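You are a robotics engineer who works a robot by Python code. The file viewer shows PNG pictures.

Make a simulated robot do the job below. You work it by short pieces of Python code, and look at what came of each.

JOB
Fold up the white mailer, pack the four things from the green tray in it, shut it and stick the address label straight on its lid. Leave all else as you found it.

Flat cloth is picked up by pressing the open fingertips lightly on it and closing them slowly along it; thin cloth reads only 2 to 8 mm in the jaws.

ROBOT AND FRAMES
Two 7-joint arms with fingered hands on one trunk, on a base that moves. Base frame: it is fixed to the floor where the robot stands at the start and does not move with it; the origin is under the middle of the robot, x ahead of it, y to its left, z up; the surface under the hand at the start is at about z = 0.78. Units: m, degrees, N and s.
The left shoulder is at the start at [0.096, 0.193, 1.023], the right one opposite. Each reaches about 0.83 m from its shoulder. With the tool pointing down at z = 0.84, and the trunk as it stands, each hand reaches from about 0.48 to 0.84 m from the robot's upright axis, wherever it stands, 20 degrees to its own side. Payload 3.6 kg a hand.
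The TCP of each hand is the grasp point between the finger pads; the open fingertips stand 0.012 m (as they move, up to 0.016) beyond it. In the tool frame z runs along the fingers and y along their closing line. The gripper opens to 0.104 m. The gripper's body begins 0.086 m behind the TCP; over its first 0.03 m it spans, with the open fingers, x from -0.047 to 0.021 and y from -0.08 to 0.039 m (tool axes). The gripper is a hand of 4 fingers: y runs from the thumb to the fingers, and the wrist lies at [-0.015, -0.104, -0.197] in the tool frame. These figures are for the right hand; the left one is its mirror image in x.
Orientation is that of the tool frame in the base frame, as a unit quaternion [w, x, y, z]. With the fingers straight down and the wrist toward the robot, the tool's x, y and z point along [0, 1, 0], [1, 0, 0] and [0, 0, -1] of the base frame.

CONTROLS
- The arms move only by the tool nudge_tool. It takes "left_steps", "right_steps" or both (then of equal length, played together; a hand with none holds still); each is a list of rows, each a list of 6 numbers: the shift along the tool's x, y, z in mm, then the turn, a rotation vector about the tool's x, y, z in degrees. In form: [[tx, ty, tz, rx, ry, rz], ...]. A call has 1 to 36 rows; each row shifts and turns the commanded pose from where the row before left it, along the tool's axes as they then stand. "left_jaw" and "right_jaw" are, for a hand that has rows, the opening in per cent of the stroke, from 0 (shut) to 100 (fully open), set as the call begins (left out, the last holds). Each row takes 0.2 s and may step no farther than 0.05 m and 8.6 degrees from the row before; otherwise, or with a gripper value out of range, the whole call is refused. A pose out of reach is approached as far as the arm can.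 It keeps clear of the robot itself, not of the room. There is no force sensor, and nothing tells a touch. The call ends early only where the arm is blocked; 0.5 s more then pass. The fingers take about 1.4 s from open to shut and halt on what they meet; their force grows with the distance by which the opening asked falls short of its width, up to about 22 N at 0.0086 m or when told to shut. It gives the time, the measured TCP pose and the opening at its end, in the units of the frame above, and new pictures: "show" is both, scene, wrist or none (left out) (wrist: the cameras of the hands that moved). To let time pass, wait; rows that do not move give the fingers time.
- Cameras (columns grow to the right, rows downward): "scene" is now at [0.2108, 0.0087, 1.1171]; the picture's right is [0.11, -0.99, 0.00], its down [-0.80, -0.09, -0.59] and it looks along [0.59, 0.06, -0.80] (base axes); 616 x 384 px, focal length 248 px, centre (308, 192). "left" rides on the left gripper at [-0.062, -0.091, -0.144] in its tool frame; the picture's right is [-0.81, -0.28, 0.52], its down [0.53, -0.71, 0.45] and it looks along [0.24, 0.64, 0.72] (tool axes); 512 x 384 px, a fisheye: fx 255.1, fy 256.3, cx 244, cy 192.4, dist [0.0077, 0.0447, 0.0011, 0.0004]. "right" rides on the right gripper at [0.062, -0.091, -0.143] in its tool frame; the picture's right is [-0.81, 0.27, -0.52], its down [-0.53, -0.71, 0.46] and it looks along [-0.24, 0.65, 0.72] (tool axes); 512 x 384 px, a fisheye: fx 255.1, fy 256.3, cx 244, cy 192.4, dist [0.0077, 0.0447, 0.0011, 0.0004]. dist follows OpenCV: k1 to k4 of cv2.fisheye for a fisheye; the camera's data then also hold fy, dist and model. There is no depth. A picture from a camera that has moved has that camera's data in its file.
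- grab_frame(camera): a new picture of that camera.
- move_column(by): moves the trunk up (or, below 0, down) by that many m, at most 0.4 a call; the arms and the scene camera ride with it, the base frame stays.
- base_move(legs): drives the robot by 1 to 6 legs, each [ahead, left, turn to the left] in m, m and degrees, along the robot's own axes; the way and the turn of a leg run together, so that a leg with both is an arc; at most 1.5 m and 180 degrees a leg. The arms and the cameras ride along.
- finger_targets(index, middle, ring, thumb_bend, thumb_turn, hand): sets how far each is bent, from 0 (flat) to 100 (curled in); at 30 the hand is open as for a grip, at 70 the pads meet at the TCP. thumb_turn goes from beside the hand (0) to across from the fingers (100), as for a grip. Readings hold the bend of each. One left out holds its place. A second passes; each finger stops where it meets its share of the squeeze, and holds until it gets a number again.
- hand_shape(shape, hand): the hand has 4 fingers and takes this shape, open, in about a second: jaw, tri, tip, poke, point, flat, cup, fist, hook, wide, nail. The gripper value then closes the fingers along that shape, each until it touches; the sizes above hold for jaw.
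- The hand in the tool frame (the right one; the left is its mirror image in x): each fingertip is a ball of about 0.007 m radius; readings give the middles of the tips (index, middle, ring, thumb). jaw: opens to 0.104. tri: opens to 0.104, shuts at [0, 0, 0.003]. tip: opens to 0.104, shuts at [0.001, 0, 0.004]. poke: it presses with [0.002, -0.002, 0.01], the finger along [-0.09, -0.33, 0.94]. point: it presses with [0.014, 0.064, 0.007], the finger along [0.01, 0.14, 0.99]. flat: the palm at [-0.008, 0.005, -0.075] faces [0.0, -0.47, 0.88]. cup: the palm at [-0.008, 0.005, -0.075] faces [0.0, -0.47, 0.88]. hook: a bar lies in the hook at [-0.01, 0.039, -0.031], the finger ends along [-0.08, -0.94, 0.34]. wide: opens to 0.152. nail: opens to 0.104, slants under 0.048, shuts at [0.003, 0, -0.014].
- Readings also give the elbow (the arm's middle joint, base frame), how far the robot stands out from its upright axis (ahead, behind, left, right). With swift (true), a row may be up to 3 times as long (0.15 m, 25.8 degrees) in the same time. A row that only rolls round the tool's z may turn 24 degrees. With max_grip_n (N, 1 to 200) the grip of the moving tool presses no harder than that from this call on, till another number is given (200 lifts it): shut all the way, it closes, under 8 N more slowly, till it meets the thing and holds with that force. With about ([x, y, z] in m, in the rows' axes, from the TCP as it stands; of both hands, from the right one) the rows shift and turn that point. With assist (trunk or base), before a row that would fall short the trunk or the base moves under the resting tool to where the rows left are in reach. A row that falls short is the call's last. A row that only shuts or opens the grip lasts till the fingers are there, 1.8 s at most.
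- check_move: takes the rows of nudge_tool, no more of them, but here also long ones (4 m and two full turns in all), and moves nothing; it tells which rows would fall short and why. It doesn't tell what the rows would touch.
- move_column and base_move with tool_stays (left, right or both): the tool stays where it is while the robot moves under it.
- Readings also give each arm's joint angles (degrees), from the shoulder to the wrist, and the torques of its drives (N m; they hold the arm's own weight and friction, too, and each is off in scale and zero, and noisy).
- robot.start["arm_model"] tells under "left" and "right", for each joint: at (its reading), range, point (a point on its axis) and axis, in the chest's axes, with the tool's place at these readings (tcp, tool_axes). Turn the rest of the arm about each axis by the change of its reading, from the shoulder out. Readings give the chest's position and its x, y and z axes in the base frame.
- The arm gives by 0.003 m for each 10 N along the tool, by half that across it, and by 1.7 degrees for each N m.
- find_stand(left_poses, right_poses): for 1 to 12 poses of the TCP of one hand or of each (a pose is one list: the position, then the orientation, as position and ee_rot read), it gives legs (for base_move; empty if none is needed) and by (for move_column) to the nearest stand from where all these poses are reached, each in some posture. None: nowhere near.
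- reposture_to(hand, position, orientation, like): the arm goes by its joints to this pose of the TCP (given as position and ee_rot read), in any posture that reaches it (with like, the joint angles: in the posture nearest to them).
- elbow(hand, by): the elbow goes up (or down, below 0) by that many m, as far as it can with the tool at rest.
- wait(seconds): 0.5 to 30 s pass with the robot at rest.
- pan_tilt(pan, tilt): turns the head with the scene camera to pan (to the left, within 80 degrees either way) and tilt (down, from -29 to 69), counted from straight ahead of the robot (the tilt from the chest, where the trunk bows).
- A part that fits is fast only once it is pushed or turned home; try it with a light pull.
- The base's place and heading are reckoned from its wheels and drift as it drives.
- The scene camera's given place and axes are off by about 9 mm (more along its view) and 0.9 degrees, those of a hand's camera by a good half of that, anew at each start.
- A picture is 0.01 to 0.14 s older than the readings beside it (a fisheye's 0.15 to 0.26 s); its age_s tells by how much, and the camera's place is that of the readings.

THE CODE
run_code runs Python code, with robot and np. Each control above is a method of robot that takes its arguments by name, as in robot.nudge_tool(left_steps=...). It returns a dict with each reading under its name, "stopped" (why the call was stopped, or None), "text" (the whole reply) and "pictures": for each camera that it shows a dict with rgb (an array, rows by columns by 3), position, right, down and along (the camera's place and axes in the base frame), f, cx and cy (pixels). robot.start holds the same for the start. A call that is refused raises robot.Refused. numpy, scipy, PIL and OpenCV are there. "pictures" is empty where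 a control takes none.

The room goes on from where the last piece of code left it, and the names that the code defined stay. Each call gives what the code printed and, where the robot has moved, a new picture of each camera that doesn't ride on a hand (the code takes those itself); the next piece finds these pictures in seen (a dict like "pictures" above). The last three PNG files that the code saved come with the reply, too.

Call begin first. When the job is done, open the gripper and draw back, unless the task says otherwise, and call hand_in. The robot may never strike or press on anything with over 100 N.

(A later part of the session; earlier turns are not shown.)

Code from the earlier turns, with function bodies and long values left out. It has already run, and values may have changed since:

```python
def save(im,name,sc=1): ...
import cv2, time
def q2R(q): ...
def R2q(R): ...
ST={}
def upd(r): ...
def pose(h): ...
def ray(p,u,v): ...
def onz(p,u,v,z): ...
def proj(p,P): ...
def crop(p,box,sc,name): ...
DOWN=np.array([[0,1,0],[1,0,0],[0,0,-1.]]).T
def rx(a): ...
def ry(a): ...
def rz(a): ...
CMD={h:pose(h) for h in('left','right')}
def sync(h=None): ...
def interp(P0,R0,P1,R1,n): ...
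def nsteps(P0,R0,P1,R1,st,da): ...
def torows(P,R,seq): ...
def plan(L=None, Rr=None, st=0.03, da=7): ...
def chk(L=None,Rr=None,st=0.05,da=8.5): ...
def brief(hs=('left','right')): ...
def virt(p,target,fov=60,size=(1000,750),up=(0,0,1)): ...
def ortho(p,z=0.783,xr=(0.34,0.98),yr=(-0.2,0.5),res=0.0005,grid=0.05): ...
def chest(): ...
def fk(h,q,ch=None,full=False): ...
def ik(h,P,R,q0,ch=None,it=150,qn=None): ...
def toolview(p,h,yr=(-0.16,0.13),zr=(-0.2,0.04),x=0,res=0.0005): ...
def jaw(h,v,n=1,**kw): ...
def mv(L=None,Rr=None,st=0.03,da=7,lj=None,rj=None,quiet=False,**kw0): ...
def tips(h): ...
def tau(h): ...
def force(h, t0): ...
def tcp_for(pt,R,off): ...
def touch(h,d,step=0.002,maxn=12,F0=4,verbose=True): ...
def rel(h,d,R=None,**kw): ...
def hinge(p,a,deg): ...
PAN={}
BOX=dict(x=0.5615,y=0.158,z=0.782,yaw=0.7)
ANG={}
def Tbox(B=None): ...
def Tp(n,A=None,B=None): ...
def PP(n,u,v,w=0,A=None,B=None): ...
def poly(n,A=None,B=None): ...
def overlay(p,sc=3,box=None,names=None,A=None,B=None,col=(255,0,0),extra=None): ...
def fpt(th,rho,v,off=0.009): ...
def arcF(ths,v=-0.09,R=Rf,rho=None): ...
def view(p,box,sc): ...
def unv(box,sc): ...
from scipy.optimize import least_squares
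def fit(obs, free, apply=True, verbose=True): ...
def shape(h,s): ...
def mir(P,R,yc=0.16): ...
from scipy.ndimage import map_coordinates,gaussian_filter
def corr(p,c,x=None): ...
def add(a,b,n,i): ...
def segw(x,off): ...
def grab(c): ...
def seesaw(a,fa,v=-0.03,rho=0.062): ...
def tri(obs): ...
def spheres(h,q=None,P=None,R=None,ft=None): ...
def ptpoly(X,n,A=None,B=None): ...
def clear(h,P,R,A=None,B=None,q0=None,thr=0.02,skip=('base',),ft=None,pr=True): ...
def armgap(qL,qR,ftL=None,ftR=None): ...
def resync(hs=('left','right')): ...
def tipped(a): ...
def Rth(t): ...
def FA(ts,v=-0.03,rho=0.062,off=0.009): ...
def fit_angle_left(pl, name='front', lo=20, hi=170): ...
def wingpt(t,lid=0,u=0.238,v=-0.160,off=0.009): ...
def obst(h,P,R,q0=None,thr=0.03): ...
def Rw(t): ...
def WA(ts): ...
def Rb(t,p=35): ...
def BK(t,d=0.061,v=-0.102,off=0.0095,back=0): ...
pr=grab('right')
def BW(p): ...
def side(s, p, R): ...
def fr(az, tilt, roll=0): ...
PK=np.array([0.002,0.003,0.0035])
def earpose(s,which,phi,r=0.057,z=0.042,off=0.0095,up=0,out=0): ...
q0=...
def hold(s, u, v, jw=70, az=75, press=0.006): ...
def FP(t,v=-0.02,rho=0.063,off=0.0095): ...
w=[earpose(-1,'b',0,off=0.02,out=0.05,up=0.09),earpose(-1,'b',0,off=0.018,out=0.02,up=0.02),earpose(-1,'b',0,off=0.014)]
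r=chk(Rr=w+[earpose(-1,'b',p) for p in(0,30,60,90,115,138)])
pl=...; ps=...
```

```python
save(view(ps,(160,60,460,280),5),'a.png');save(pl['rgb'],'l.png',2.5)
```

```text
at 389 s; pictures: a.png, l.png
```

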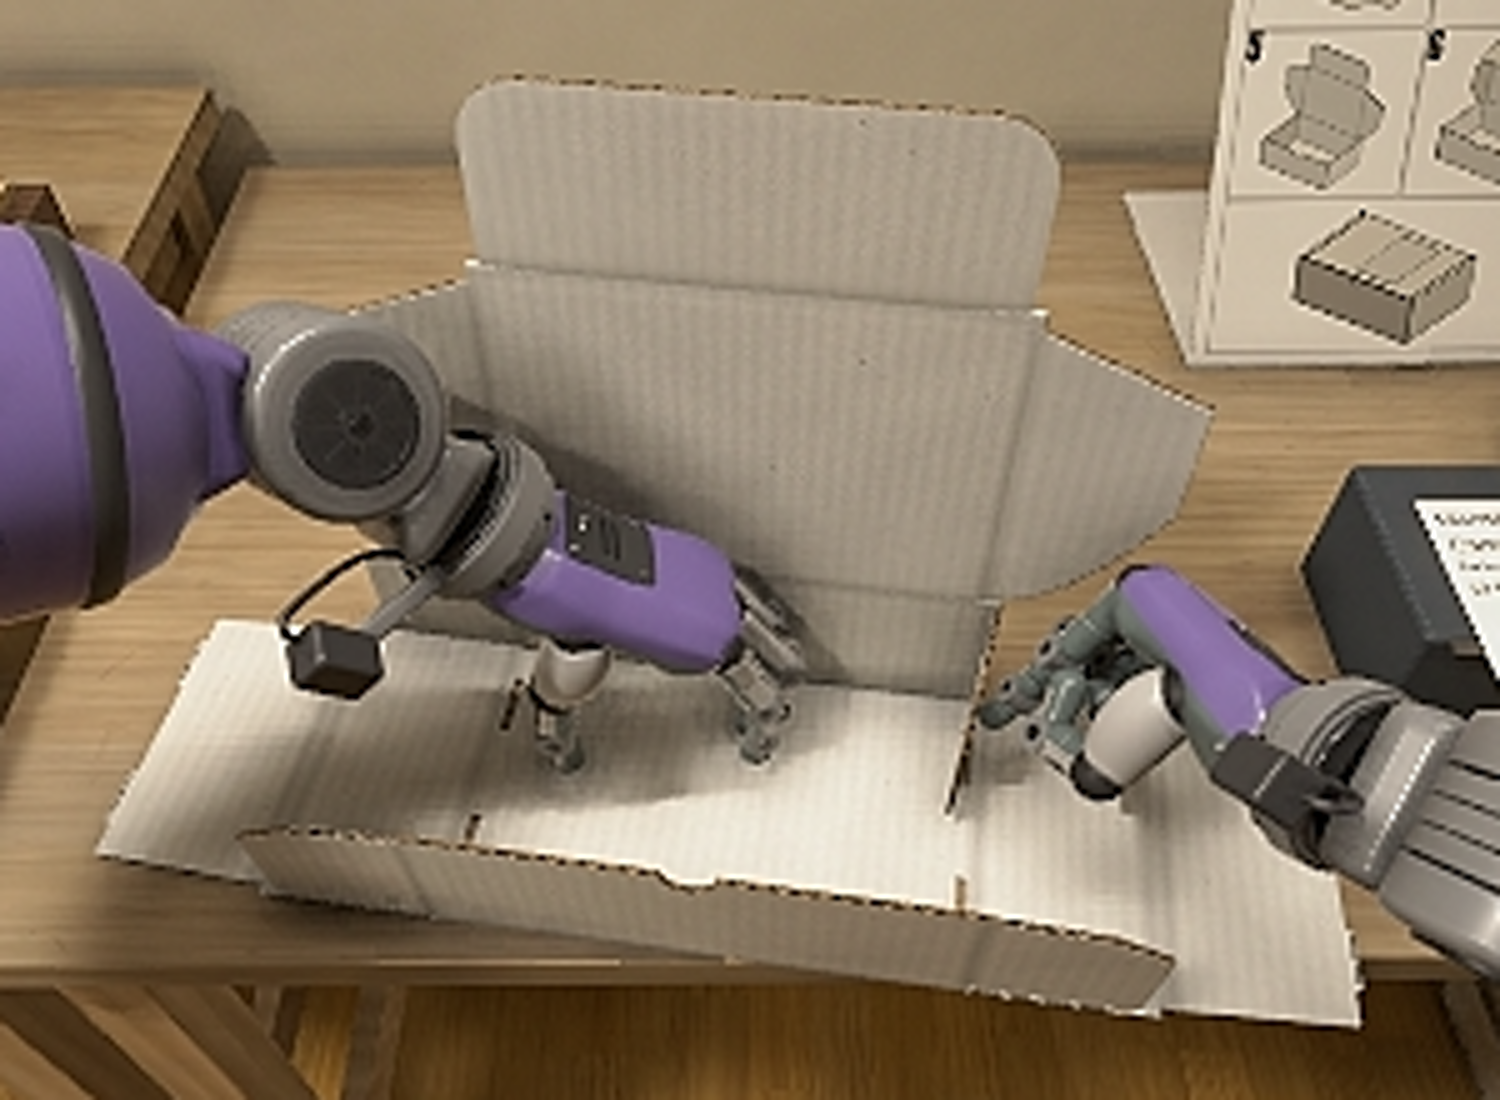

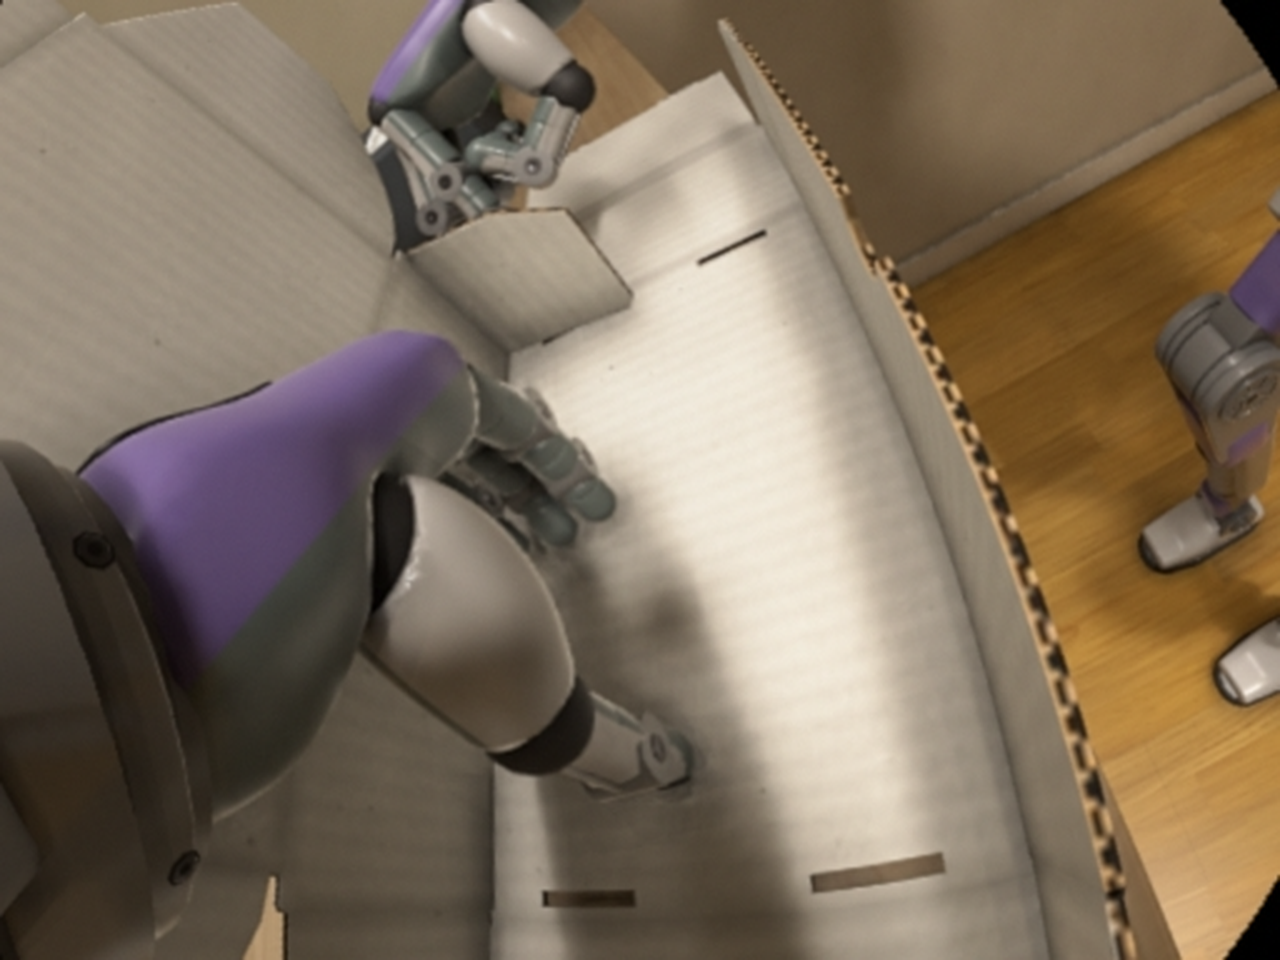

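```python
HING={'front':[3+3],'back':[0,1,2,3],'lid':[0,2]}
def free_edges():
    E=[]
    for n,(par,p,a,P) in PAN.items():
        if n=='base' or n.startswith('slot'): continue
        for i in range(len(P)):
            A=np.array(P[i]);B=np.array(P[(i+1)%len(P)]);M=(A+B)/2
            shared=False
            for m,(_,_,_,Q) in PAN.items():
                if m==n or m.startswith('slot'):continue
                if (PAN[m][0]==n or par==m) and cv2.pointPolygonTest((np.array(Q)*1000).astype('float32'),(float(M[0]*1000),float(M[1]*1000)),True)>-0.3: shared=True
            if shared or np.linalg.norm(B-A)<0.007: continue
            if n[1:4]=='ear' and abs(abs(M[0])-0.077)<1e-3: continue
            k=max(2,int(np.linalg.norm(B-A)/0.006))
            for t in (np.arange(k)+.5)/k: E.append((n,A+(B-A)*t,(B-A)/np.linalg.norm(B-A),0))
    for s in(1,-1):
        for u in list(np.linspace(-.05,-.027,6))+list(np.linspace(.027,.05,6)): E.append(('base',np.array([u,.109*s]),np.array([1.,0]),1))
    return E
FE=free_edges();FN=np.array([e[0] for e in FE]);FPt=np.array([e[1] for e in FE]);FD=np.array([e[2] for e in FE]);FK_=np.array([e[3] for e in FE])
def fworld(A,B):
    X=np.zeros((len(FE),3));D=X.copy()
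    for n in set(FN):
        T=Tp(n,A,B);s=FN==n;X[s]=FPt[s]@T[:3,:2].T+T[:3,3];D[s]=FD[s]@T[:3,:2].T
    return X,D
from matplotlib.path import Path as MPath
def visible(p,X,A,B,sph):
    o=p['position'];V=X-o;L=np.linalg.norm(V,axis=1);vis=(V@p['along'])>0.02
    for n in PAN:
        if n.startswith('slot'):continue
        T=Tp(n,A,B);nn=T[:3,2];den=V@nn;t=((T[:3,3]-o)@nn)/np.where(abs(den)<1e-9,1e-9,den)
        H=(o+V*t[:,None]-T[:3,3])@T[:3,:2]
        vis&=~((t>0)&((1-t)*L>0.004)&MPath(np.array(PAN[n][3])).contains_points(H)&(FN!=n))
    for nm,C,r in sph:
        if np.linalg.norm(C-o)<r+0.012: continue
        t=np.clip(((C-o)@V.T)/L**2,0,1);vis&=np.linalg.norm(o+V*t[:,None]-C,axis=1)>r*1.15+0.004
    return vis
def autofit(pics,free,rngs=(7,5,3,2),apply=True,verbose=True,sph=None):
    if sph is None: sph=[s for h in('left','right') for s in spheres(h,ST[h+'_joint angles'])]
    isb=lambda k:k in('x','y','z','yaw','pitch','roll')
    x=np.array([(BOX.get(k,0) if isb(k) else ANG.get(k,0)) for k in free],float);x0=x.copy()
    def un(x):
        B=dict(BOX);A=dict(ANG)
        for k,v in zip(free,x):(B if isb(k) else A)[k]=float(v)
        return A,B
    G=[]
    for p in pics:
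        im=p['rgb'].astype(float);sg=1.3 if 'dist' in p else 0.8
        f=np.log(im[...,2]+15)*60-0.6*(im[...,0]-im[...,2])*160/(im[...,0]+40)
        G.append((gaussian_filter(f,sg),))
    for rng in rngs:
        A,B=un(x);X,D=fworld(A,B);M=[]
        for k,p in enumerate(pics):
            vis=visible(p,X,A,B,sph);ua=proj(p,X);ut=proj(p,X+D*0.001)-ua;ln=np.linalg.norm(ut,axis=1);ut/=np.maximum(ln,1e-6)[:,None];n=np.c_[ut[:,1],-ut[:,0]]
            H,Wd=G[k][0].shape;rr=rng*(1.8 if 'dist' in p else 1)
            vis&=(ua[:,0]>6)&(ua[:,0]<Wd-14)&(ua[:,1]>6)&(ua[:,1]<H-6)&(ln>0.1)
            ts=np.arange(-rr-3,rr+3.01,0.25);I=np.where(vis)[0]
            if not len(I):continue
            L=ua[I,None]+ts[None,:,None]*n[I,None];v=map_coordinates(G[k][0],[L[...,1],L[...,0]],order=1,mode='nearest')
            w=10 if 'dist' in p else 7
            grad=np.abs(np.gradient(v,axis=1))*4*(2.0 if 'dist' in p else 1.4)
            valley=np.minimum(np.roll(v,w,1),np.roll(v,-w,1))-v
            sc=np.where(FK_[I,None]==1,valley*2,np.maximum(grad*0.7,valley*2))*(1-0.3*(ts/rr)**2)
            sc[:,:12]=-1;sc[:,-12:]=-1;j=sc.argmax(1);ok=sc[np.arange(len(I)),j]>9
            M.append((k,I[ok],L[np.arange(len(I)),j][ok],n[I][ok]))
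        def res(x,pri=True):
            X,_=fworld(*un(x));r=np.concatenate([((proj(pics[k],X[I])-U)*N).sum(1)/(1.8 if 'dist' in pics[k] else 1) for k,I,U,N in M])
            return np.r_[r,(x-x0)/np.array([0.02 if k in('x','y','z') else 15 for k in free])] if pri else r
        s=least_squares(res,x,loss='cauchy',f_scale=max(0.6,rng/4),x_scale=[0.001 if k in('x','y','z') else 1 for k in free],max_nfev=15);x=s.x
    r=res(x,False);A,B=un(x)
    cnt={k:int(sum((FN[I]==k).sum() for _,I,_,_ in M)) for k in free if not isb(k)}
    if verbose: print({k:round(float(v),4 if k in('x','y','z') else 1) for k,v in zip(free,x)},'n',len(r),'med',round(float(np.median(abs(r))),2),'inl',round(float((abs(r)<1).mean()),2),cnt)
    if apply:BOX.update(B);ANG.update(A)
    return A,B
BOX.update(x=0.444,y=0.163,yaw=-7.5);ANG.update(bearR=98,back=90)
pr=grab('right')
t_=time.time();autofit([ps,pl,pr],['x','y','yaw','front','back','lid','bearR','wingR']);print(time.time()-t_)
def show(*items,name='a.png'):
    H=max(i.shape[0] for i in items);save(np.hstack([np.pad(i,((0,H-i.shape[0]),(0,0),(0,0))) for i in items]),name)
SC=(160,60,460,280)
show(overlay(ps,2.6,SC),overlay(pl,1.5))
```

```text
Traceback (most recent call last):
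  File "code71", line 26, in <module>
    from matplotlib.path import Path as MPath
ModuleNotFoundError: No module named 'matplotlib'
at 389 s; pictures: none, as the robot has not moved
```

```python
def inpoly(P,H):
    P=np.array(P);ins=np.zeros(len(H),bool)
    for a,b in zip(P,np.roll(P,-1,0)):
        if a[1]==b[1]:continue
        ins^=((a[1]>H[:,1])!=(b[1]>H[:,1]))&(H[:,0]<(b[0]-a[0])*(H[:,1]-a[1])/(b[1]-a[1])+a[0])
    return ins
def visible(p,X,A,B,sph):
    o=p['position'];V=X-o;L=np.linalg.norm(V,axis=1);vis=(V@p['along'])>0.02
    for n in PAN:
        if n.startswith('slot'):continue
        T=Tp(n,A,B);nn=T[:3,2];den=V@nn;t=((T[:3,3]-o)@nn)/np.where(abs(den)<1e-9,1e-9,den)
        H=(o+V*t[:,None]-T[:3,3])@T[:3,:2]
        vis&=~((t>0)&((1-t)*L>0.004)&inpoly(PAN[n][3],H)&(FN!=n))
    for nm,C,r in sph:
        if np.linalg.norm(C-o)<r+0.012: continue
        t=np.clip(((C-o)@V.T)/L**2,0,1);vis&=np.linalg.norm(o+V*t[:,None]-C,axis=1)>r*1.15+0.004
    return vis
def autofit(pics,free,rngs=(7,5,3,2),apply=True,verbose=True,sph=None):
    if sph is None: sph=[s for h in('left','right') for s in spheres(h,ST[h+'_joint angles'])]
    isb=lambda k:k in('x','y','z','yaw','pitch','roll')
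    x=np.array([(BOX.get(k,0) if isb(k) else ANG.get(k,0)) for k in free],float);x0=x.copy()
    def un(x):
        B=dict(BOX);A=dict(ANG)
        for k,v in zip(free,x):(B if isb(k) else A)[k]=float(v)
        return A,B
    G=[]
    for p in pics:
        im=p['rgb'].astype(float);sg=1.3 if 'dist' in p else 0.8
        f=np.log(im[...,2]+15)*60-0.6*(im[...,0]-im[...,2])*160/(im[...,0]+40)
        G.append((gaussian_filter(f,sg),))
    for rng in rngs:
        A,B=un(x);X,D=fworld(A,B);M=[]
        for k,p in enumerate(pics):
            vis=visible(p,X,A,B,sph);ua=proj(p,X);ut=proj(p,X+D*0.001)-ua;ln=np.linalg.norm(ut,axis=1);ut/=np.maximum(ln,1e-6)[:,None];n=np.c_[ut[:,1],-ut[:,0]]
            H,Wd=G[k][0].shape;rr=rng*(1.8 if 'dist' in p else 1)
            vis&=(ua[:,0]>6)&(ua[:,0]<Wd-14)&(ua[:,1]>6)&(ua[:,1]<H-6)&(ln>0.1)
            ts=np.arange(-rr-3,rr+3.01,0.25);I=np.where(vis)[0]
            if not len(I):continue
            L=ua[I,None]+ts[None,:,None]*n[I,None];v=map_coordinates(G[k][0],[L[...,1],L[...,0]],order=1,mode='nearest')
            w=12 if 'dist' in p else 7
            grad=np.abs(np.gradient(v,axis=1))*4*(2.0 if 'dist' in p else 1.4)
            valley=np.minimum(np.roll(v,w,1),np.roll(v,-w,1))-v
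            sc=np.where(FK_[I,None]==1,valley*2,np.maximum(grad*0.7,valley*2))*(1-0.3*(ts/rr)**2)
            sc[:,:12]=-1;sc[:,-12:]=-1;j=sc.argmax(1);ok=sc[np.arange(len(I)),j]>9
            M.append((k,I[ok],L[np.arange(len(I)),j][ok],n[I][ok]))
        def res(x,pri=True):
            X,_=fworld(*un(x));r=np.concatenate([((proj(pics[k],X[I])-U)*N).sum(1)/(1.8 if 'dist' in pics[k] else 1) for k,I,U,N in M])
            return np.r_[r,(x-x0)/np.array([0.02 if k in('x','y','z') else 15 for k in free])] if pri else r
        s=least_squares(res,x,loss='cauchy',f_scale=max(0.6,rng/4),x_scale=[0.001 if k in('x','y','z') else 1 for k in free],max_nfev=15);x=s.x
    r=res(x,False);A,B=un(x)
    cnt={k:int(sum((FN[I]==k).sum() for _,I,_,_ in M)) for k in free if not isb(k)}
    if verbose: print({k:round(float(v),4 if k in('x','y','z') else 1) for k,v in zip(free,x)},'n',len(r),'med',round(float(np.median(abs(r))),2),'inl',round(float((abs(r)<1).mean()),2),cnt)
    if apply:BOX.update(B);ANG.update(A)
    return A,B
BOX.update(x=0.444,y=0.163,yaw=-7.5);ANG.update(bearR=98,back=90)
pr=grab('right')
t_=time.time();autofit([ps,pl,pr],['x','y','yaw','front','back','lid','bearR','wingR']);print(time.time()-t_)
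def show(*items,name='a.png'):
    H=max(i.shape[0] for i in items);save(np.hstack([np.pad(i,((0,H-i.shape[0]),(0,0),(0,0))) for i in items]),name)
SC=(160,60,460,280)
show(overlay(ps,2.6,SC),overlay(pl,1.5))
```

```text
{'x': 0.4417, 'y': 0.1652, 'yaw': -8.2, 'front': 87.4, 'back': 91.2, 'lid': -3.2, 'bearR': 98.2, 'wingR': 2.6} n 477 med 0.47 inl 0.75 {'front': 85, 'back': 0, 'lid': 0, 'bearR': 54, 'wingR': 46}
0.912750244140625
at 389 s; pictures: a.png
```

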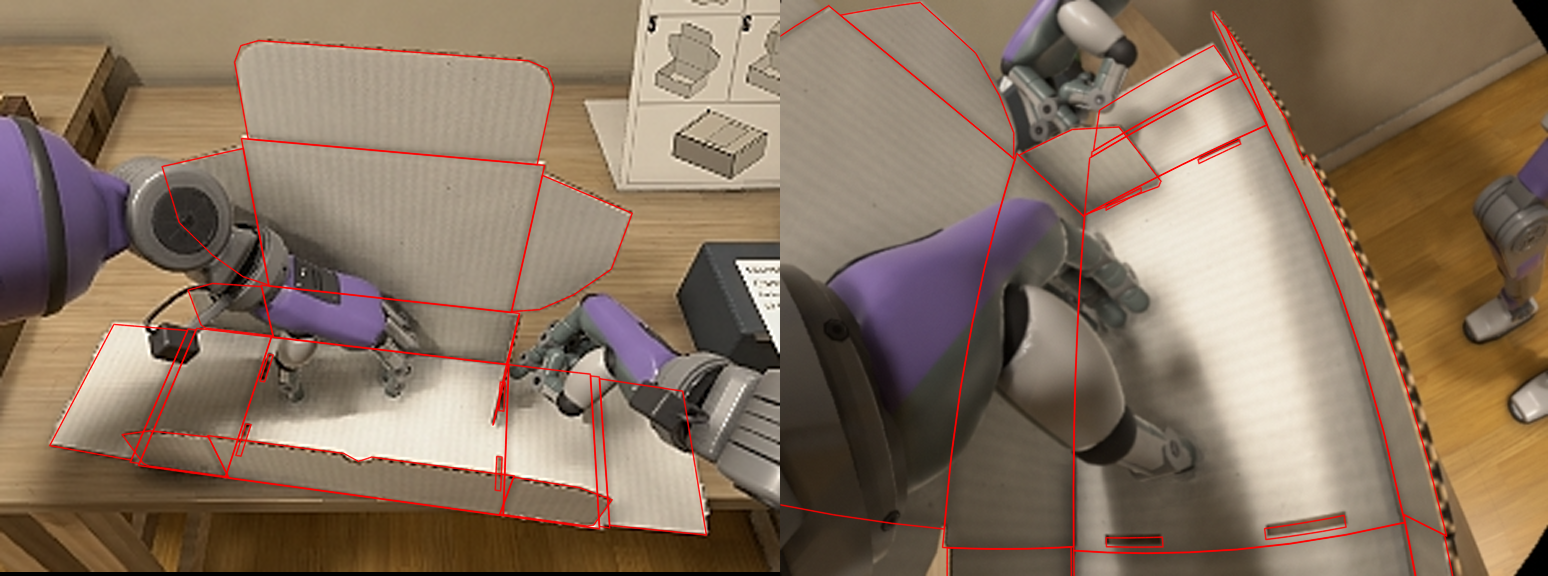

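```python
def look(free,h=None,sc=None,cams=('scene','left','right'),rngs=(7,5,3,2)):
    global ps,pl,pr
    ps=grab('scene');pl=grab('left');pr=grab('right')
    D={'scene':ps,'left':pl,'right':pr}
    autofit([D[c] for c in cams],free,rngs)
    if h: show(overlay(ps,2.6,sc or SC),*[overlay(D[c],1.5) for c in([h] if isinstance(h,str) else h)])
POSE=['x','y','yaw']
rel('left',[0,0,-0.002],quiet=True)
mv(Rr=[earpose(-1,'b',p,r=0.053) for p in(104,115,125,133)],st=0.006)
ANG['bearR']=127;look(POSE+['back','bearR']);a1=overlay(pl,1.5)
mv(Rr=[earpose(-1,'b',p,r=0.053) for p in(120,105,90,75,65)],st=0.008)
ANG['bearR']=88;look(POSE+['back','lid','front','bearR'])
show(overlay(ps,2.6,SC),overlay(pl,1.5))
```

```text
right P [0.4582 0.0771 0.8255] err mm [0.6 0.3 1.4] rot [ 0.  -0.3  0.1] w 0.0 q [39.9, 43.0, -48.1, 122.8, -15.1, -50.9, 103.0]
{'x': 0.4421, 'y': 0.1663, 'yaw': -8.4, 'back': 90.8, 'bearR': 135.6} n 406 med 0.39 inl 0.75 {'back': 0, 'bearR': 48}
right P [0.4523 0.0176 0.8243] err mm [ 1.4  0.4 -0.5] rot [-0.  -0.1 -0. ] w 0.0 q [54.5, 62.5, -55.4, 118.2, 26.6, -32.7, 90.4]
{'x': 0.4424, 'y': 0.1654, 'yaw': -8.2, 'back': 89.4, 'lid': -2.9, 'front': 87.1, 'bearR': 89.7} n 510 med 0.44 inl 0.8 {'back': 0, 'lid': 0, 'front': 88, 'bearR': 54}
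at 395 s; pictures: scene, a.png
```

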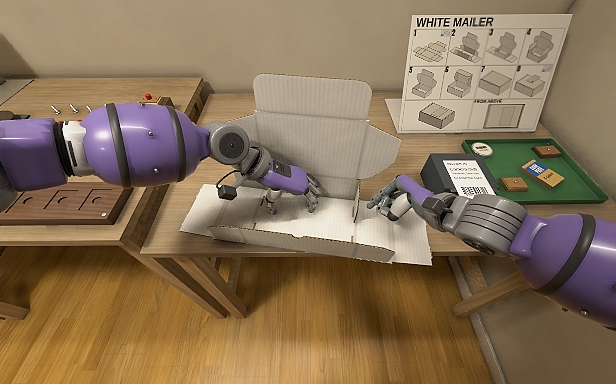

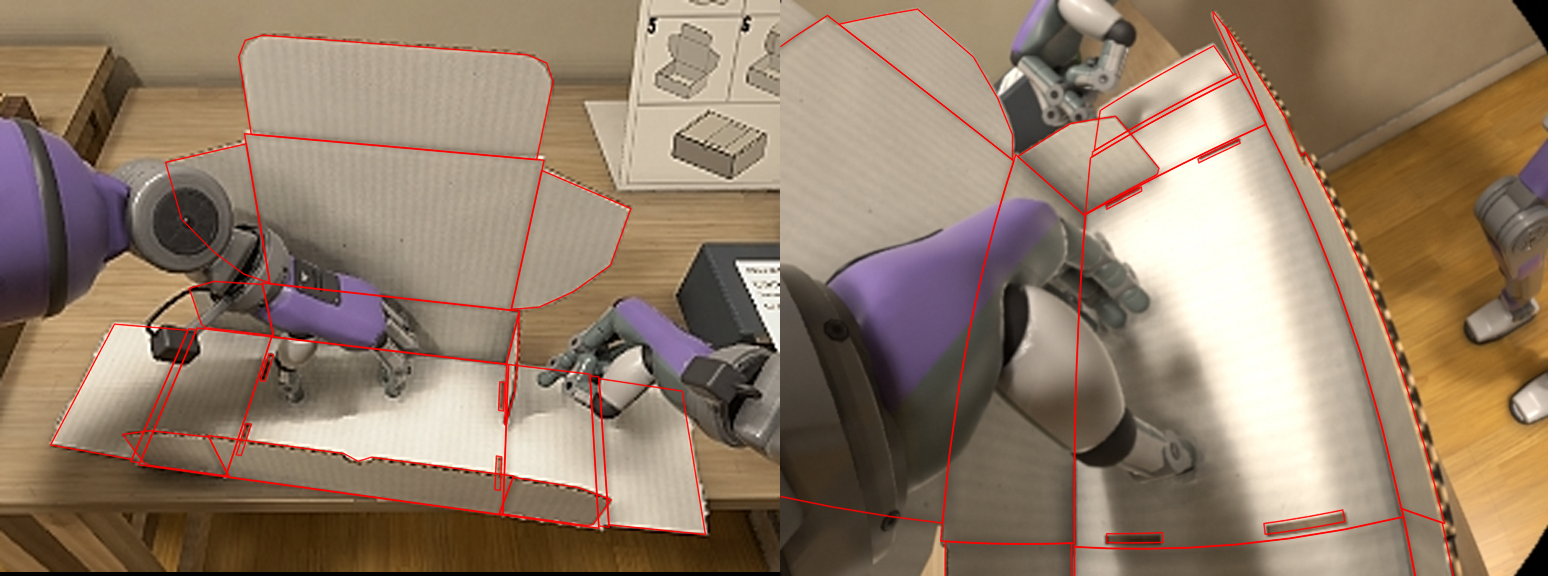

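```python
def earpose(s,which,phi,r=0.056,z=0.042,off=0.0095,up=0,out=0):
    c,sn=np.cos(np.radians(phi)),np.sin(np.radians(phi));k=1 if which=='b' else -1
    H=np.array([k*(0.075+z*0.02),-0.1115-out,z+up]);d=np.array([-k*sn,-c,0]);n=np.array([k*c,-sn,0])
    if which=='b': R=rx(np.interp(phi,[0,130],[42,38]))@ry(-np.interp(phi,[0,60,130],[0,0,20]))@DOWN
    else: R=ry(-np.interp(phi,[0,70],[15,0]))@rz(np.interp(phi,[0,130],[55,70]))@ry(-25)@DOWN
    return side(s,H+r*d+off*n-R@PK,R)
q0=ST['right_joint angles']
for phi in(0,30,60,90,115,135):
    P,R=earpose(-1,'f',phi);q0,_=clear('right',P,R,dict(ANG,fearR=phi),thr=0.012,q0=q0,skip=());print(phi,obst('right',P,R,q0),armgap(ST['left_joint angles'],q0))
w=[earpose(-1,'b',60,up=0.06),earpose(-1,'f',40,up=0.055,out=0.02),earpose(-1,'f',0,off=0.022,up=0.05),earpose(-1,'f',0,off=0.018)]
r=chk(Rr=w+[earpose(-1,'f',p) for p in(0,30,60,90,115,135)])
if 'every row' in r['text']:
    mv(Rr=w[:3]);mv(Rr=w[3:],st=0.012)
    mv(Rr=[earpose(-1,'f',p) for p in(5,20,35,50)],st=0.008)
    ANG['fearR']=42;BOX['yaw']+=1;look(POSE+['front','fearR'],'left')
```

```text
right ik 0.0001 [  7.  72. -29. 133. -58. -12.  89.] {'index-fearR': 2}
0 {} (174, 'index', 'index')
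right ik 0.0002 [ 38.  77. -54. 128. -34.  -6.  79.] {'index-fearR': 1}
30 {} (154, 'index', 'middle')
right ik 0.0000 [ 83.  74. -94. 122. -12.  -3.  70.] {'index-fearR': -2}
60 {} (127, 'index', 'middle')
right ik 0.0000 [  97.   67. -107.  118.   -7.   -1.   71.] {'index-fearR': -2}
90 {} (98, 'index', 'middle')
right ik 0.0000 [ 100.   63. -110.  117.   -7.   -1.   71.] {'index-fearR': -1}
115 {} (76, 'index', 'middle')
right ik 0.0000 [ 101.   61. -111.  117.   -7.   -3.   71.] {'index-fearR': 0, 'thumb-fearR': 11}
135 {} (64, 'index', 'ring')
every row is in reach
right fingertips at the last pose, as now bent (base frame): [[0.4, 0.09, 0.823], [0.399, 0.063, 0.867], [0.41, 0.05, 0.873], [0.387, 0.073, 0.862]]
right P [0.3205 0.0091 0.8758] err mm [ 0.7 -0.1  0.7] rot [ 0.3 -0.1 -0. ] w 0.0 q [-11.3, 75.1, -6.6, 142.2, -34.4, -12.6, 69.5]
right P [0.3229 0.009  0.8256] err mm [-0.9  0.4  0.5] rot [ 0.3 -0.1  0. ] w 0.0 q [-2.7, 66.2, -17.8, 133.5, -36.8, -6.9, 64.2]
right P [0.3814 0.012  0.8254] err mm [ 0.8 -1.2  0. ] rot [ 0.3 -0.2  0. ] w 0.0 q [64.9, 75.5, -76.9, 123.4, -5.4, -3.2, 58.7]
{'x': 0.4422, 'y': 0.1656, 'yaw': -8.2, 'front': 92.5, 'fearR': 45.3} n 512 med 0.38 inl 0.84 {'front': 101, 'fearR': 26}
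at 403 s; pictures: scene, a.png
```

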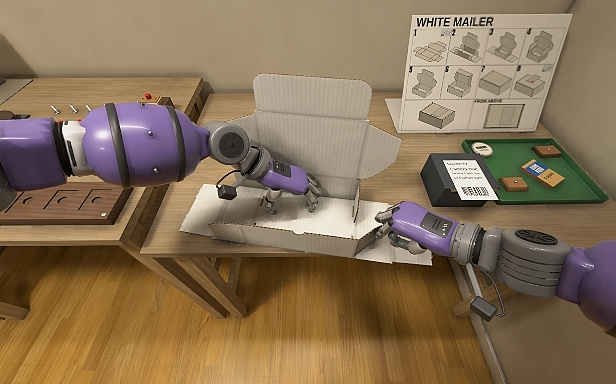

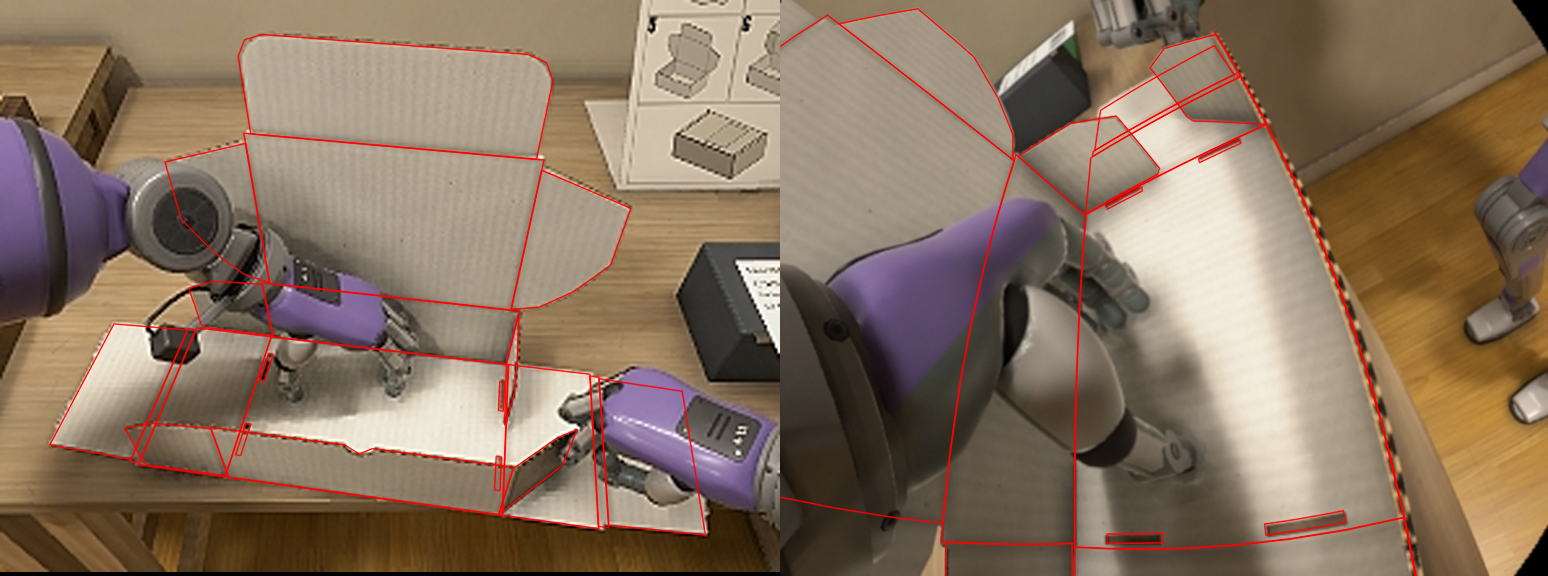

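```python
mv(Rr=[earpose(-1,'f',p) for p in(65,80,95,110,122,134)],st=0.008)
ANG['fearR']=133;look(POSE+['front','fearR'])
mv(Rr=[earpose(-1,'f',p) for p in(120,105,90,75,65)],st=0.008)
ANG['fearR']=89;look(POSE+['front','fearR','bearR','back'],'left')
```

```text
right P [0.4017 0.0877 0.825 ] err mm [-0.2  1.2 -0.4] rot [ 0.   0.1 -0.1] w 0.0 q [98.8, 60.7, -109.0, 117.3, 6.0, -3.2, 58.1]
{'x': 0.442, 'y': 0.1663, 'yaw': -8.4, 'front': 92.7, 'fearR': 128.7} n 365 med 0.24 inl 0.82 {'front': 42, 'fearR': 15}
right P [0.3924 0.025  0.8254] err mm [ 1.1  1.3 -0. ] rot [-0.3 -0.2  0.1] w 0.0 q [85.7, 72.4, -96.7, 120.9, 3.2, -2.9, 56.4]
{'x': 0.4423, 'y': 0.1656, 'yaw': -8.3, 'front': 92.5, 'fearR': 90.2, 'bearR': 90.1, 'back': 89.3} n 445 med 0.27 inl 0.78 {'front': 49, 'fearR': 21, 'bearR': 37, 'back': 0}
at 408 s; pictures: scene, a.png
```

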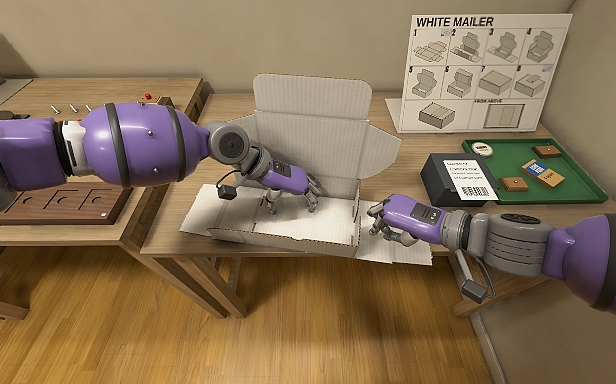

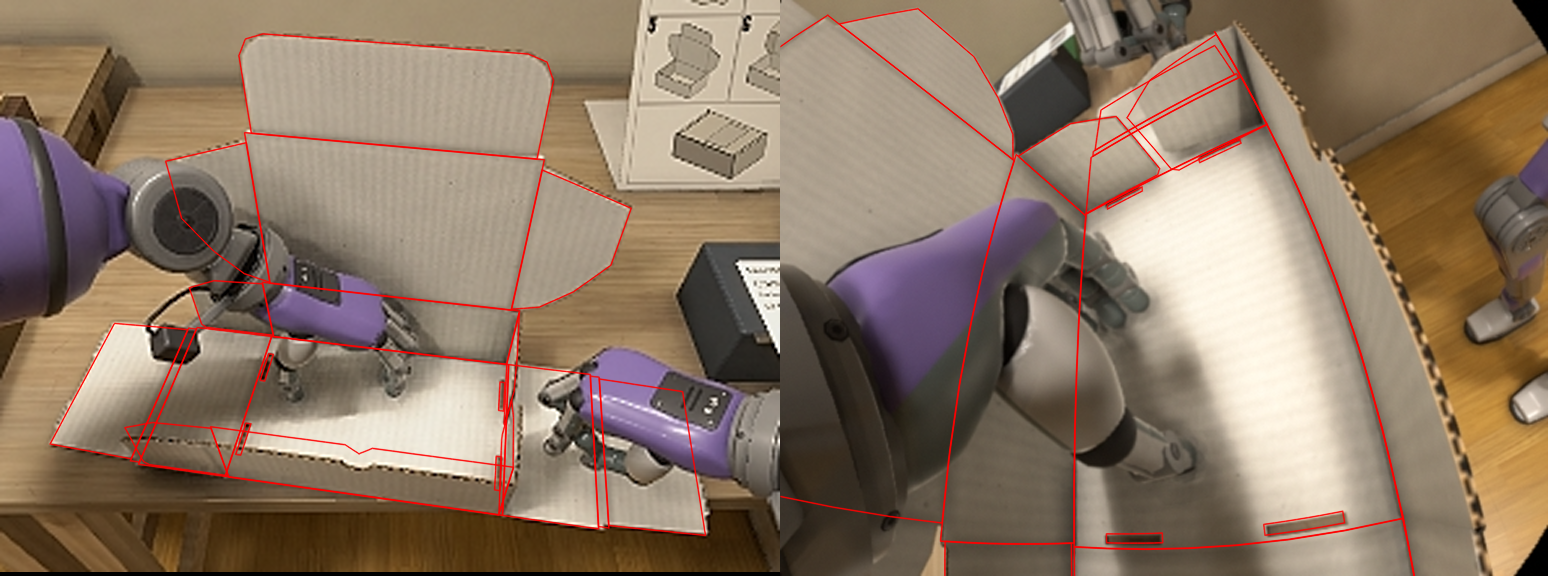

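```python
ANG['front']=82;ANG['fearR']=88
autofit([ps,pl,pr],POSE+['front','fearR','bearR','back'])
show(overlay(ps,6,(300,170,400,270)),overlay(pl,4,(170,0,370,150)))
```

```text
{'x': 0.4423, 'y': 0.1654, 'yaw': -8.3, 'front': 82.6, 'fearR': 90.9, 'bearR': 90.2, 'back': 89.3} n 549 med 0.35 inl 0.81 {'front': 108, 'fearR': 32, 'bearR': 37, 'back': 0}
at 408 s; pictures: a.png
```

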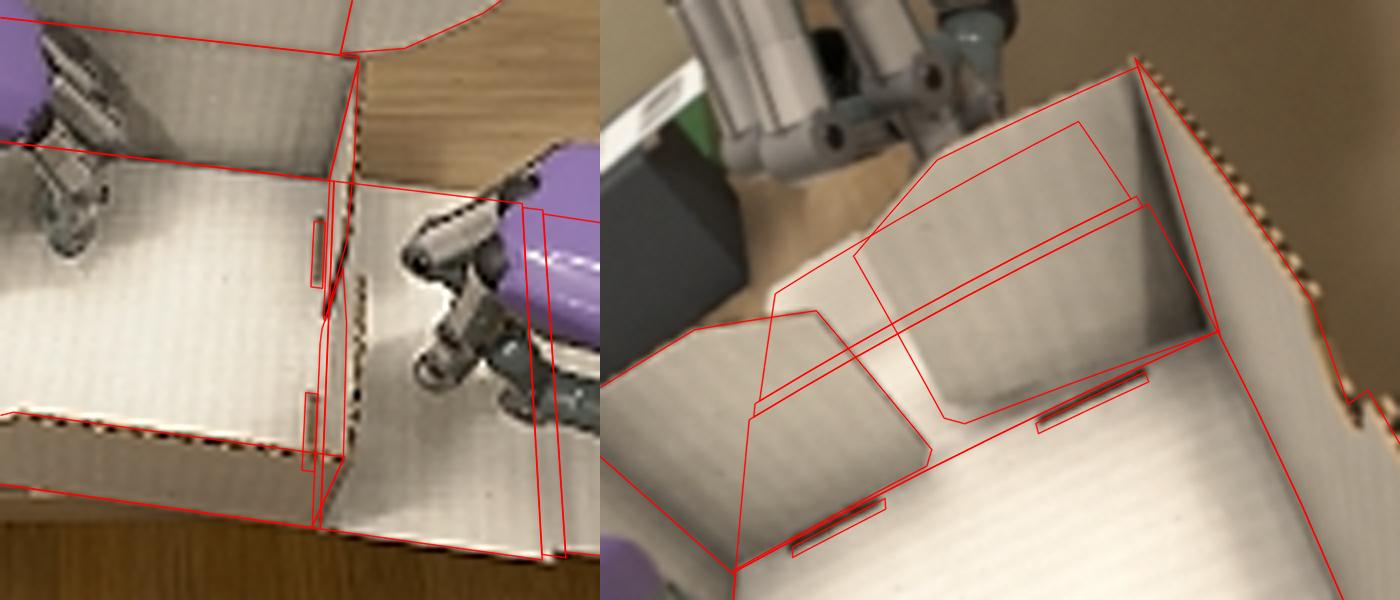

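```python
def earpose(s,which,phi,r=0.056,z=0.042,off=0.0095,up=0,out=0,tilt=25):
    c,sn=np.cos(np.radians(phi)),np.sin(np.radians(phi));k=1 if which=='b' else -1
    H=np.array([k*(0.075+z*(0.02 if k>0 else 0.1)),-0.1115-out,z+up]);d=np.array([-k*sn,-c,0]);n=np.array([k*c,-sn,0])
    if which=='b': R=rx(np.interp(phi,[0,130],[42,38]))@ry(-np.interp(phi,[0,60,130],[0,0,20]))@DOWN
    else: R=ry(-np.interp(phi,[0,70],[15,0]))@rz(np.interp(phi,[0,130],[55,70]))@ry(-tilt)@DOWN
    return side(s,H+r*d+off*n-R@PK,R)
ANG['fearR']=84
kw=dict(z=0.024,tilt=38,r=0.058)
q0=ST['right_joint angles']
for phi in(70,100,120,141):
    P,R=earpose(-1,'f',phi,**kw);q0,_=clear('right',P,R,dict(ANG,fearR=max(phi,84)),thr=0.012,q0=q0,skip=());print(phi,obst('right',P,R,q0),armgap(ST['left_joint angles'],q0))
```

```text
right ik 0.0000 [ 44.  67. -56. 111.   1.  13.  47.] {}
70 {'index-table': 15} (125, 'index', 'middle')
right ik 0.0001 [ 55.  63. -66. 109.  -3.  13.  53.] {'index-fearR': 6, 'ring-bearR': 9}
100 {'index-table': 15} (94, 'index', 'middle')
right ik 0.0000 [ 59.  61. -70. 109.  -5.  12.  55.] {'index-fearR': 5, 'ring-bearR': 6}
120 {'index-table': 15} (76, 'index', 'middle')
right ik 0.0000 [ 60.  60. -72. 110.  -6.  10.  55.] {'index-fearR': 3, 'ring-bearR': 9, 'thumb-fearR': 11}
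141 {'index-table': 15} (63, 'index', 'ring')
at 408 s; pictures: none, as the robot has not moved
```

```python
mv(Rr=[earpose(-1,'f',65,**kw)],st=0.01)
mv(Rr=[earpose(-1,'f',p,**kw) for p in(80,95,110,122,132,141)],st=0.008)
ANG['fearR']=136;look(POSE+['front','fearR']);a1=overlay(pl,3,(170,0,370,200))
mv(Rr=[earpose(-1,'f',p,**kw) for p in(125,110,90,75,65)],st=0.008)
ANG['fearR']=90;look(POSE+['front','fearR','bearR','back'])
show(a1,overlay(ps,6,(300,170,400,270)),overlay(pl,3,(170,0,370,200)))
```

```text
right P [0.3923 0.0224 0.8052] err mm [ 0.4  0.8 -1.2] rot [0.1 0.2 0.3] w 0.0 q [40.2, 66.6, -52.5, 111.4, 1.3, 13.8, 45.3]
right P [0.4004 0.0947 0.8062] err mm [ 2.1  1.  -0.2] rot [ 0.  -0.1 -0.3] w 0.0 q [59.6, 59.1, -71.4, 110.0, -6.3, 9.5, 54.6]
{'x': 0.4403, 'y': 0.1664, 'yaw': -8.4, 'front': 84.0, 'fearR': 136.0} n 423 med 0.5 inl 0.76 {'front': 99, 'fearR': 26}
right P [0.3906 0.0234 0.8052] err mm [ 1.   0.7 -1.2] rot [0.1 0.1 0.3] w 0.0 q [39.4, 66.5, -51.8, 111.9, 1.4, 13.5, 44.9]
{'x': 0.4419, 'y': 0.1658, 'yaw': -8.3, 'front': 82.5, 'fearR': 91.0, 'bearR': 89.6, 'back': 90.6} n 522 med 0.46 inl 0.8 {'front': 102, 'fearR': 36, 'bearR': 35, 'back': 0}
at 415 s; pictures: scene, a.png
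```

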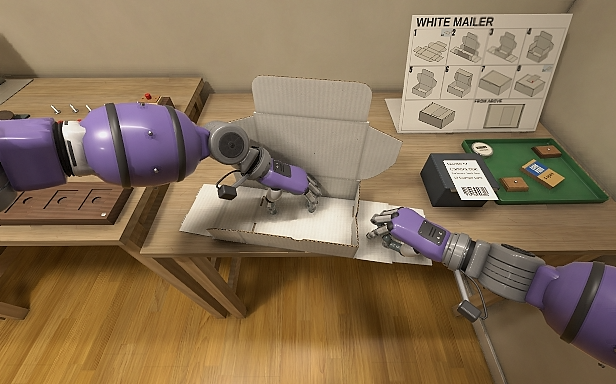

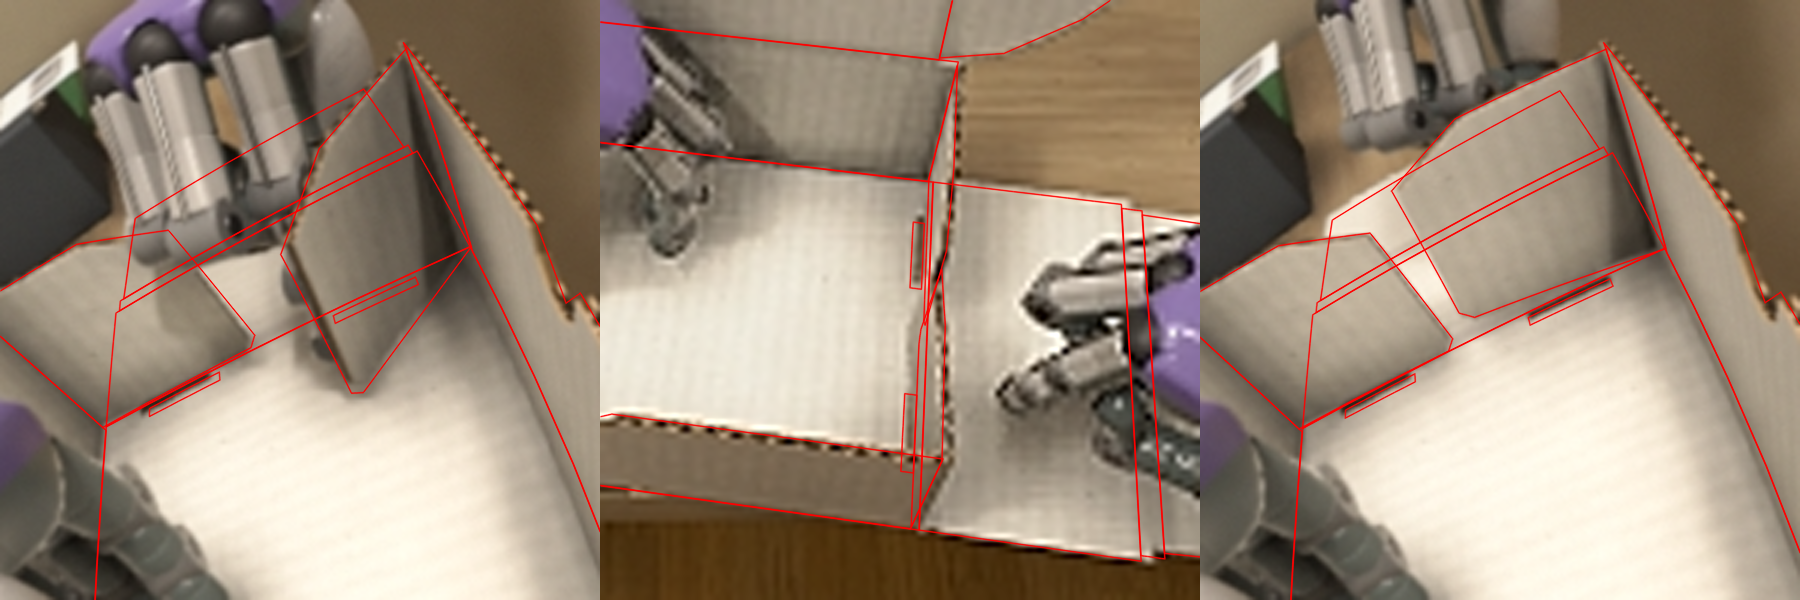

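```python
rel('right',[-0.01,-0.04,0.09])
rel('left',[0,0,0.016],st=0.005)
P,R=side(1,[0.0,-0.058,0],rz(80)@DOWN);P[2]=0.803
mv(L=[(P,R)],lj=50,st=0.012,quiet=True);mv(L=[(P-[0,0,0.016],R)],st=0.005)
def thumbhook(h):
    shape(h,'nail');jaw(h,45);upd(robot.finger_targets(index=95,hand=h));upd(robot.wait(seconds=1.2));print(ST[h+'_fingertips'])
def repost(h,P,R,like):
    q,e=ik(h,np.array(P,float),R,like)
    r=upd(robot.reposture_to(hand=h,position=[float(x) for x in P],orientation=R2q(R),like=[float(x) for x in q]));CMD[h]=(np.array(P,float),R);brief([h])
    if r['stopped']: print('STOPPED',r['stopped'])
Rs=Tbox()[:3,:3]@rz(90)@ry(-10)@DOWN
mv(Rr=[([0.36,-0.08,0.93],None)])
repost('right',[0.35,-0.10,0.92],Rs,[70,70,-60,110,120,-45,-70])
thumbhook('right');resync()
look(POSE+['front','back','lid','wingR'],'right')
```

```text
right P [ 0.3782 -0.0159  0.8984] err mm [-1.4  1.4  2. ] rot [0.1 0.  0.2] w 0.0 q [33.2, 84.1, -39.9, 124.0, 13.4, 15.1, 45.4]
left P [0.4645 0.195  0.7999] err mm [-0.8  0.3 -1.6] rot [ 0.1 -0.1 -0.2] w 0.0744 q [106.8, 35.9, -104.6, 90.4, 104.7, -37.5, -40.7]
left P [0.4492 0.2234 0.7955] err mm [-1.1  0.2  8.5] rot [-0.1 -0.1  0.4] w 0.0515 q [104.9, 40.1, -103.1, 91.5, 108.9, -40.6, -51.6]
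right P [ 0.3588 -0.0771  0.9297] err mm [-1.2  2.9 -0.3] rot [ 0.1 -0.1  0.1] w 0.0 q [28.2, 102.2, -41.6, 122.7, 36.6, 32.5, 29.0]
right P [ 0.3489 -0.0998  0.9207] err mm [-1.1  0.2  0.7] rot [-0.1  0.1  0.1] w 0.0 q [65.1, 85.0, -47.9, 113.7, 126.0, -58.6, -70.0]
[[0.0033, -0.0115, -0.0487], [-0.0088, -0.004, -0.0472], [-0.0244, -0.007, -0.0544], [0.001, -0.0307, -0.0136]]
left resync mm [-0.3 -0.3  0.3] [0.14 0.   0.02]
right resync mm [-0.2  0.1 -0. ] [0.01 0.01 0.02]
{'x': 0.4413, 'y': 0.1655, 'yaw': -8.0, 'front': 81.8, 'back': 92.7, 'lid': -6.0, 'wingR': 1.3} n 576 med 0.48 inl 0.84 {'front': 102, 'back': 0, 'lid': 0, 'wingR': 39}
at 428 s; pictures: scene, a.png
```

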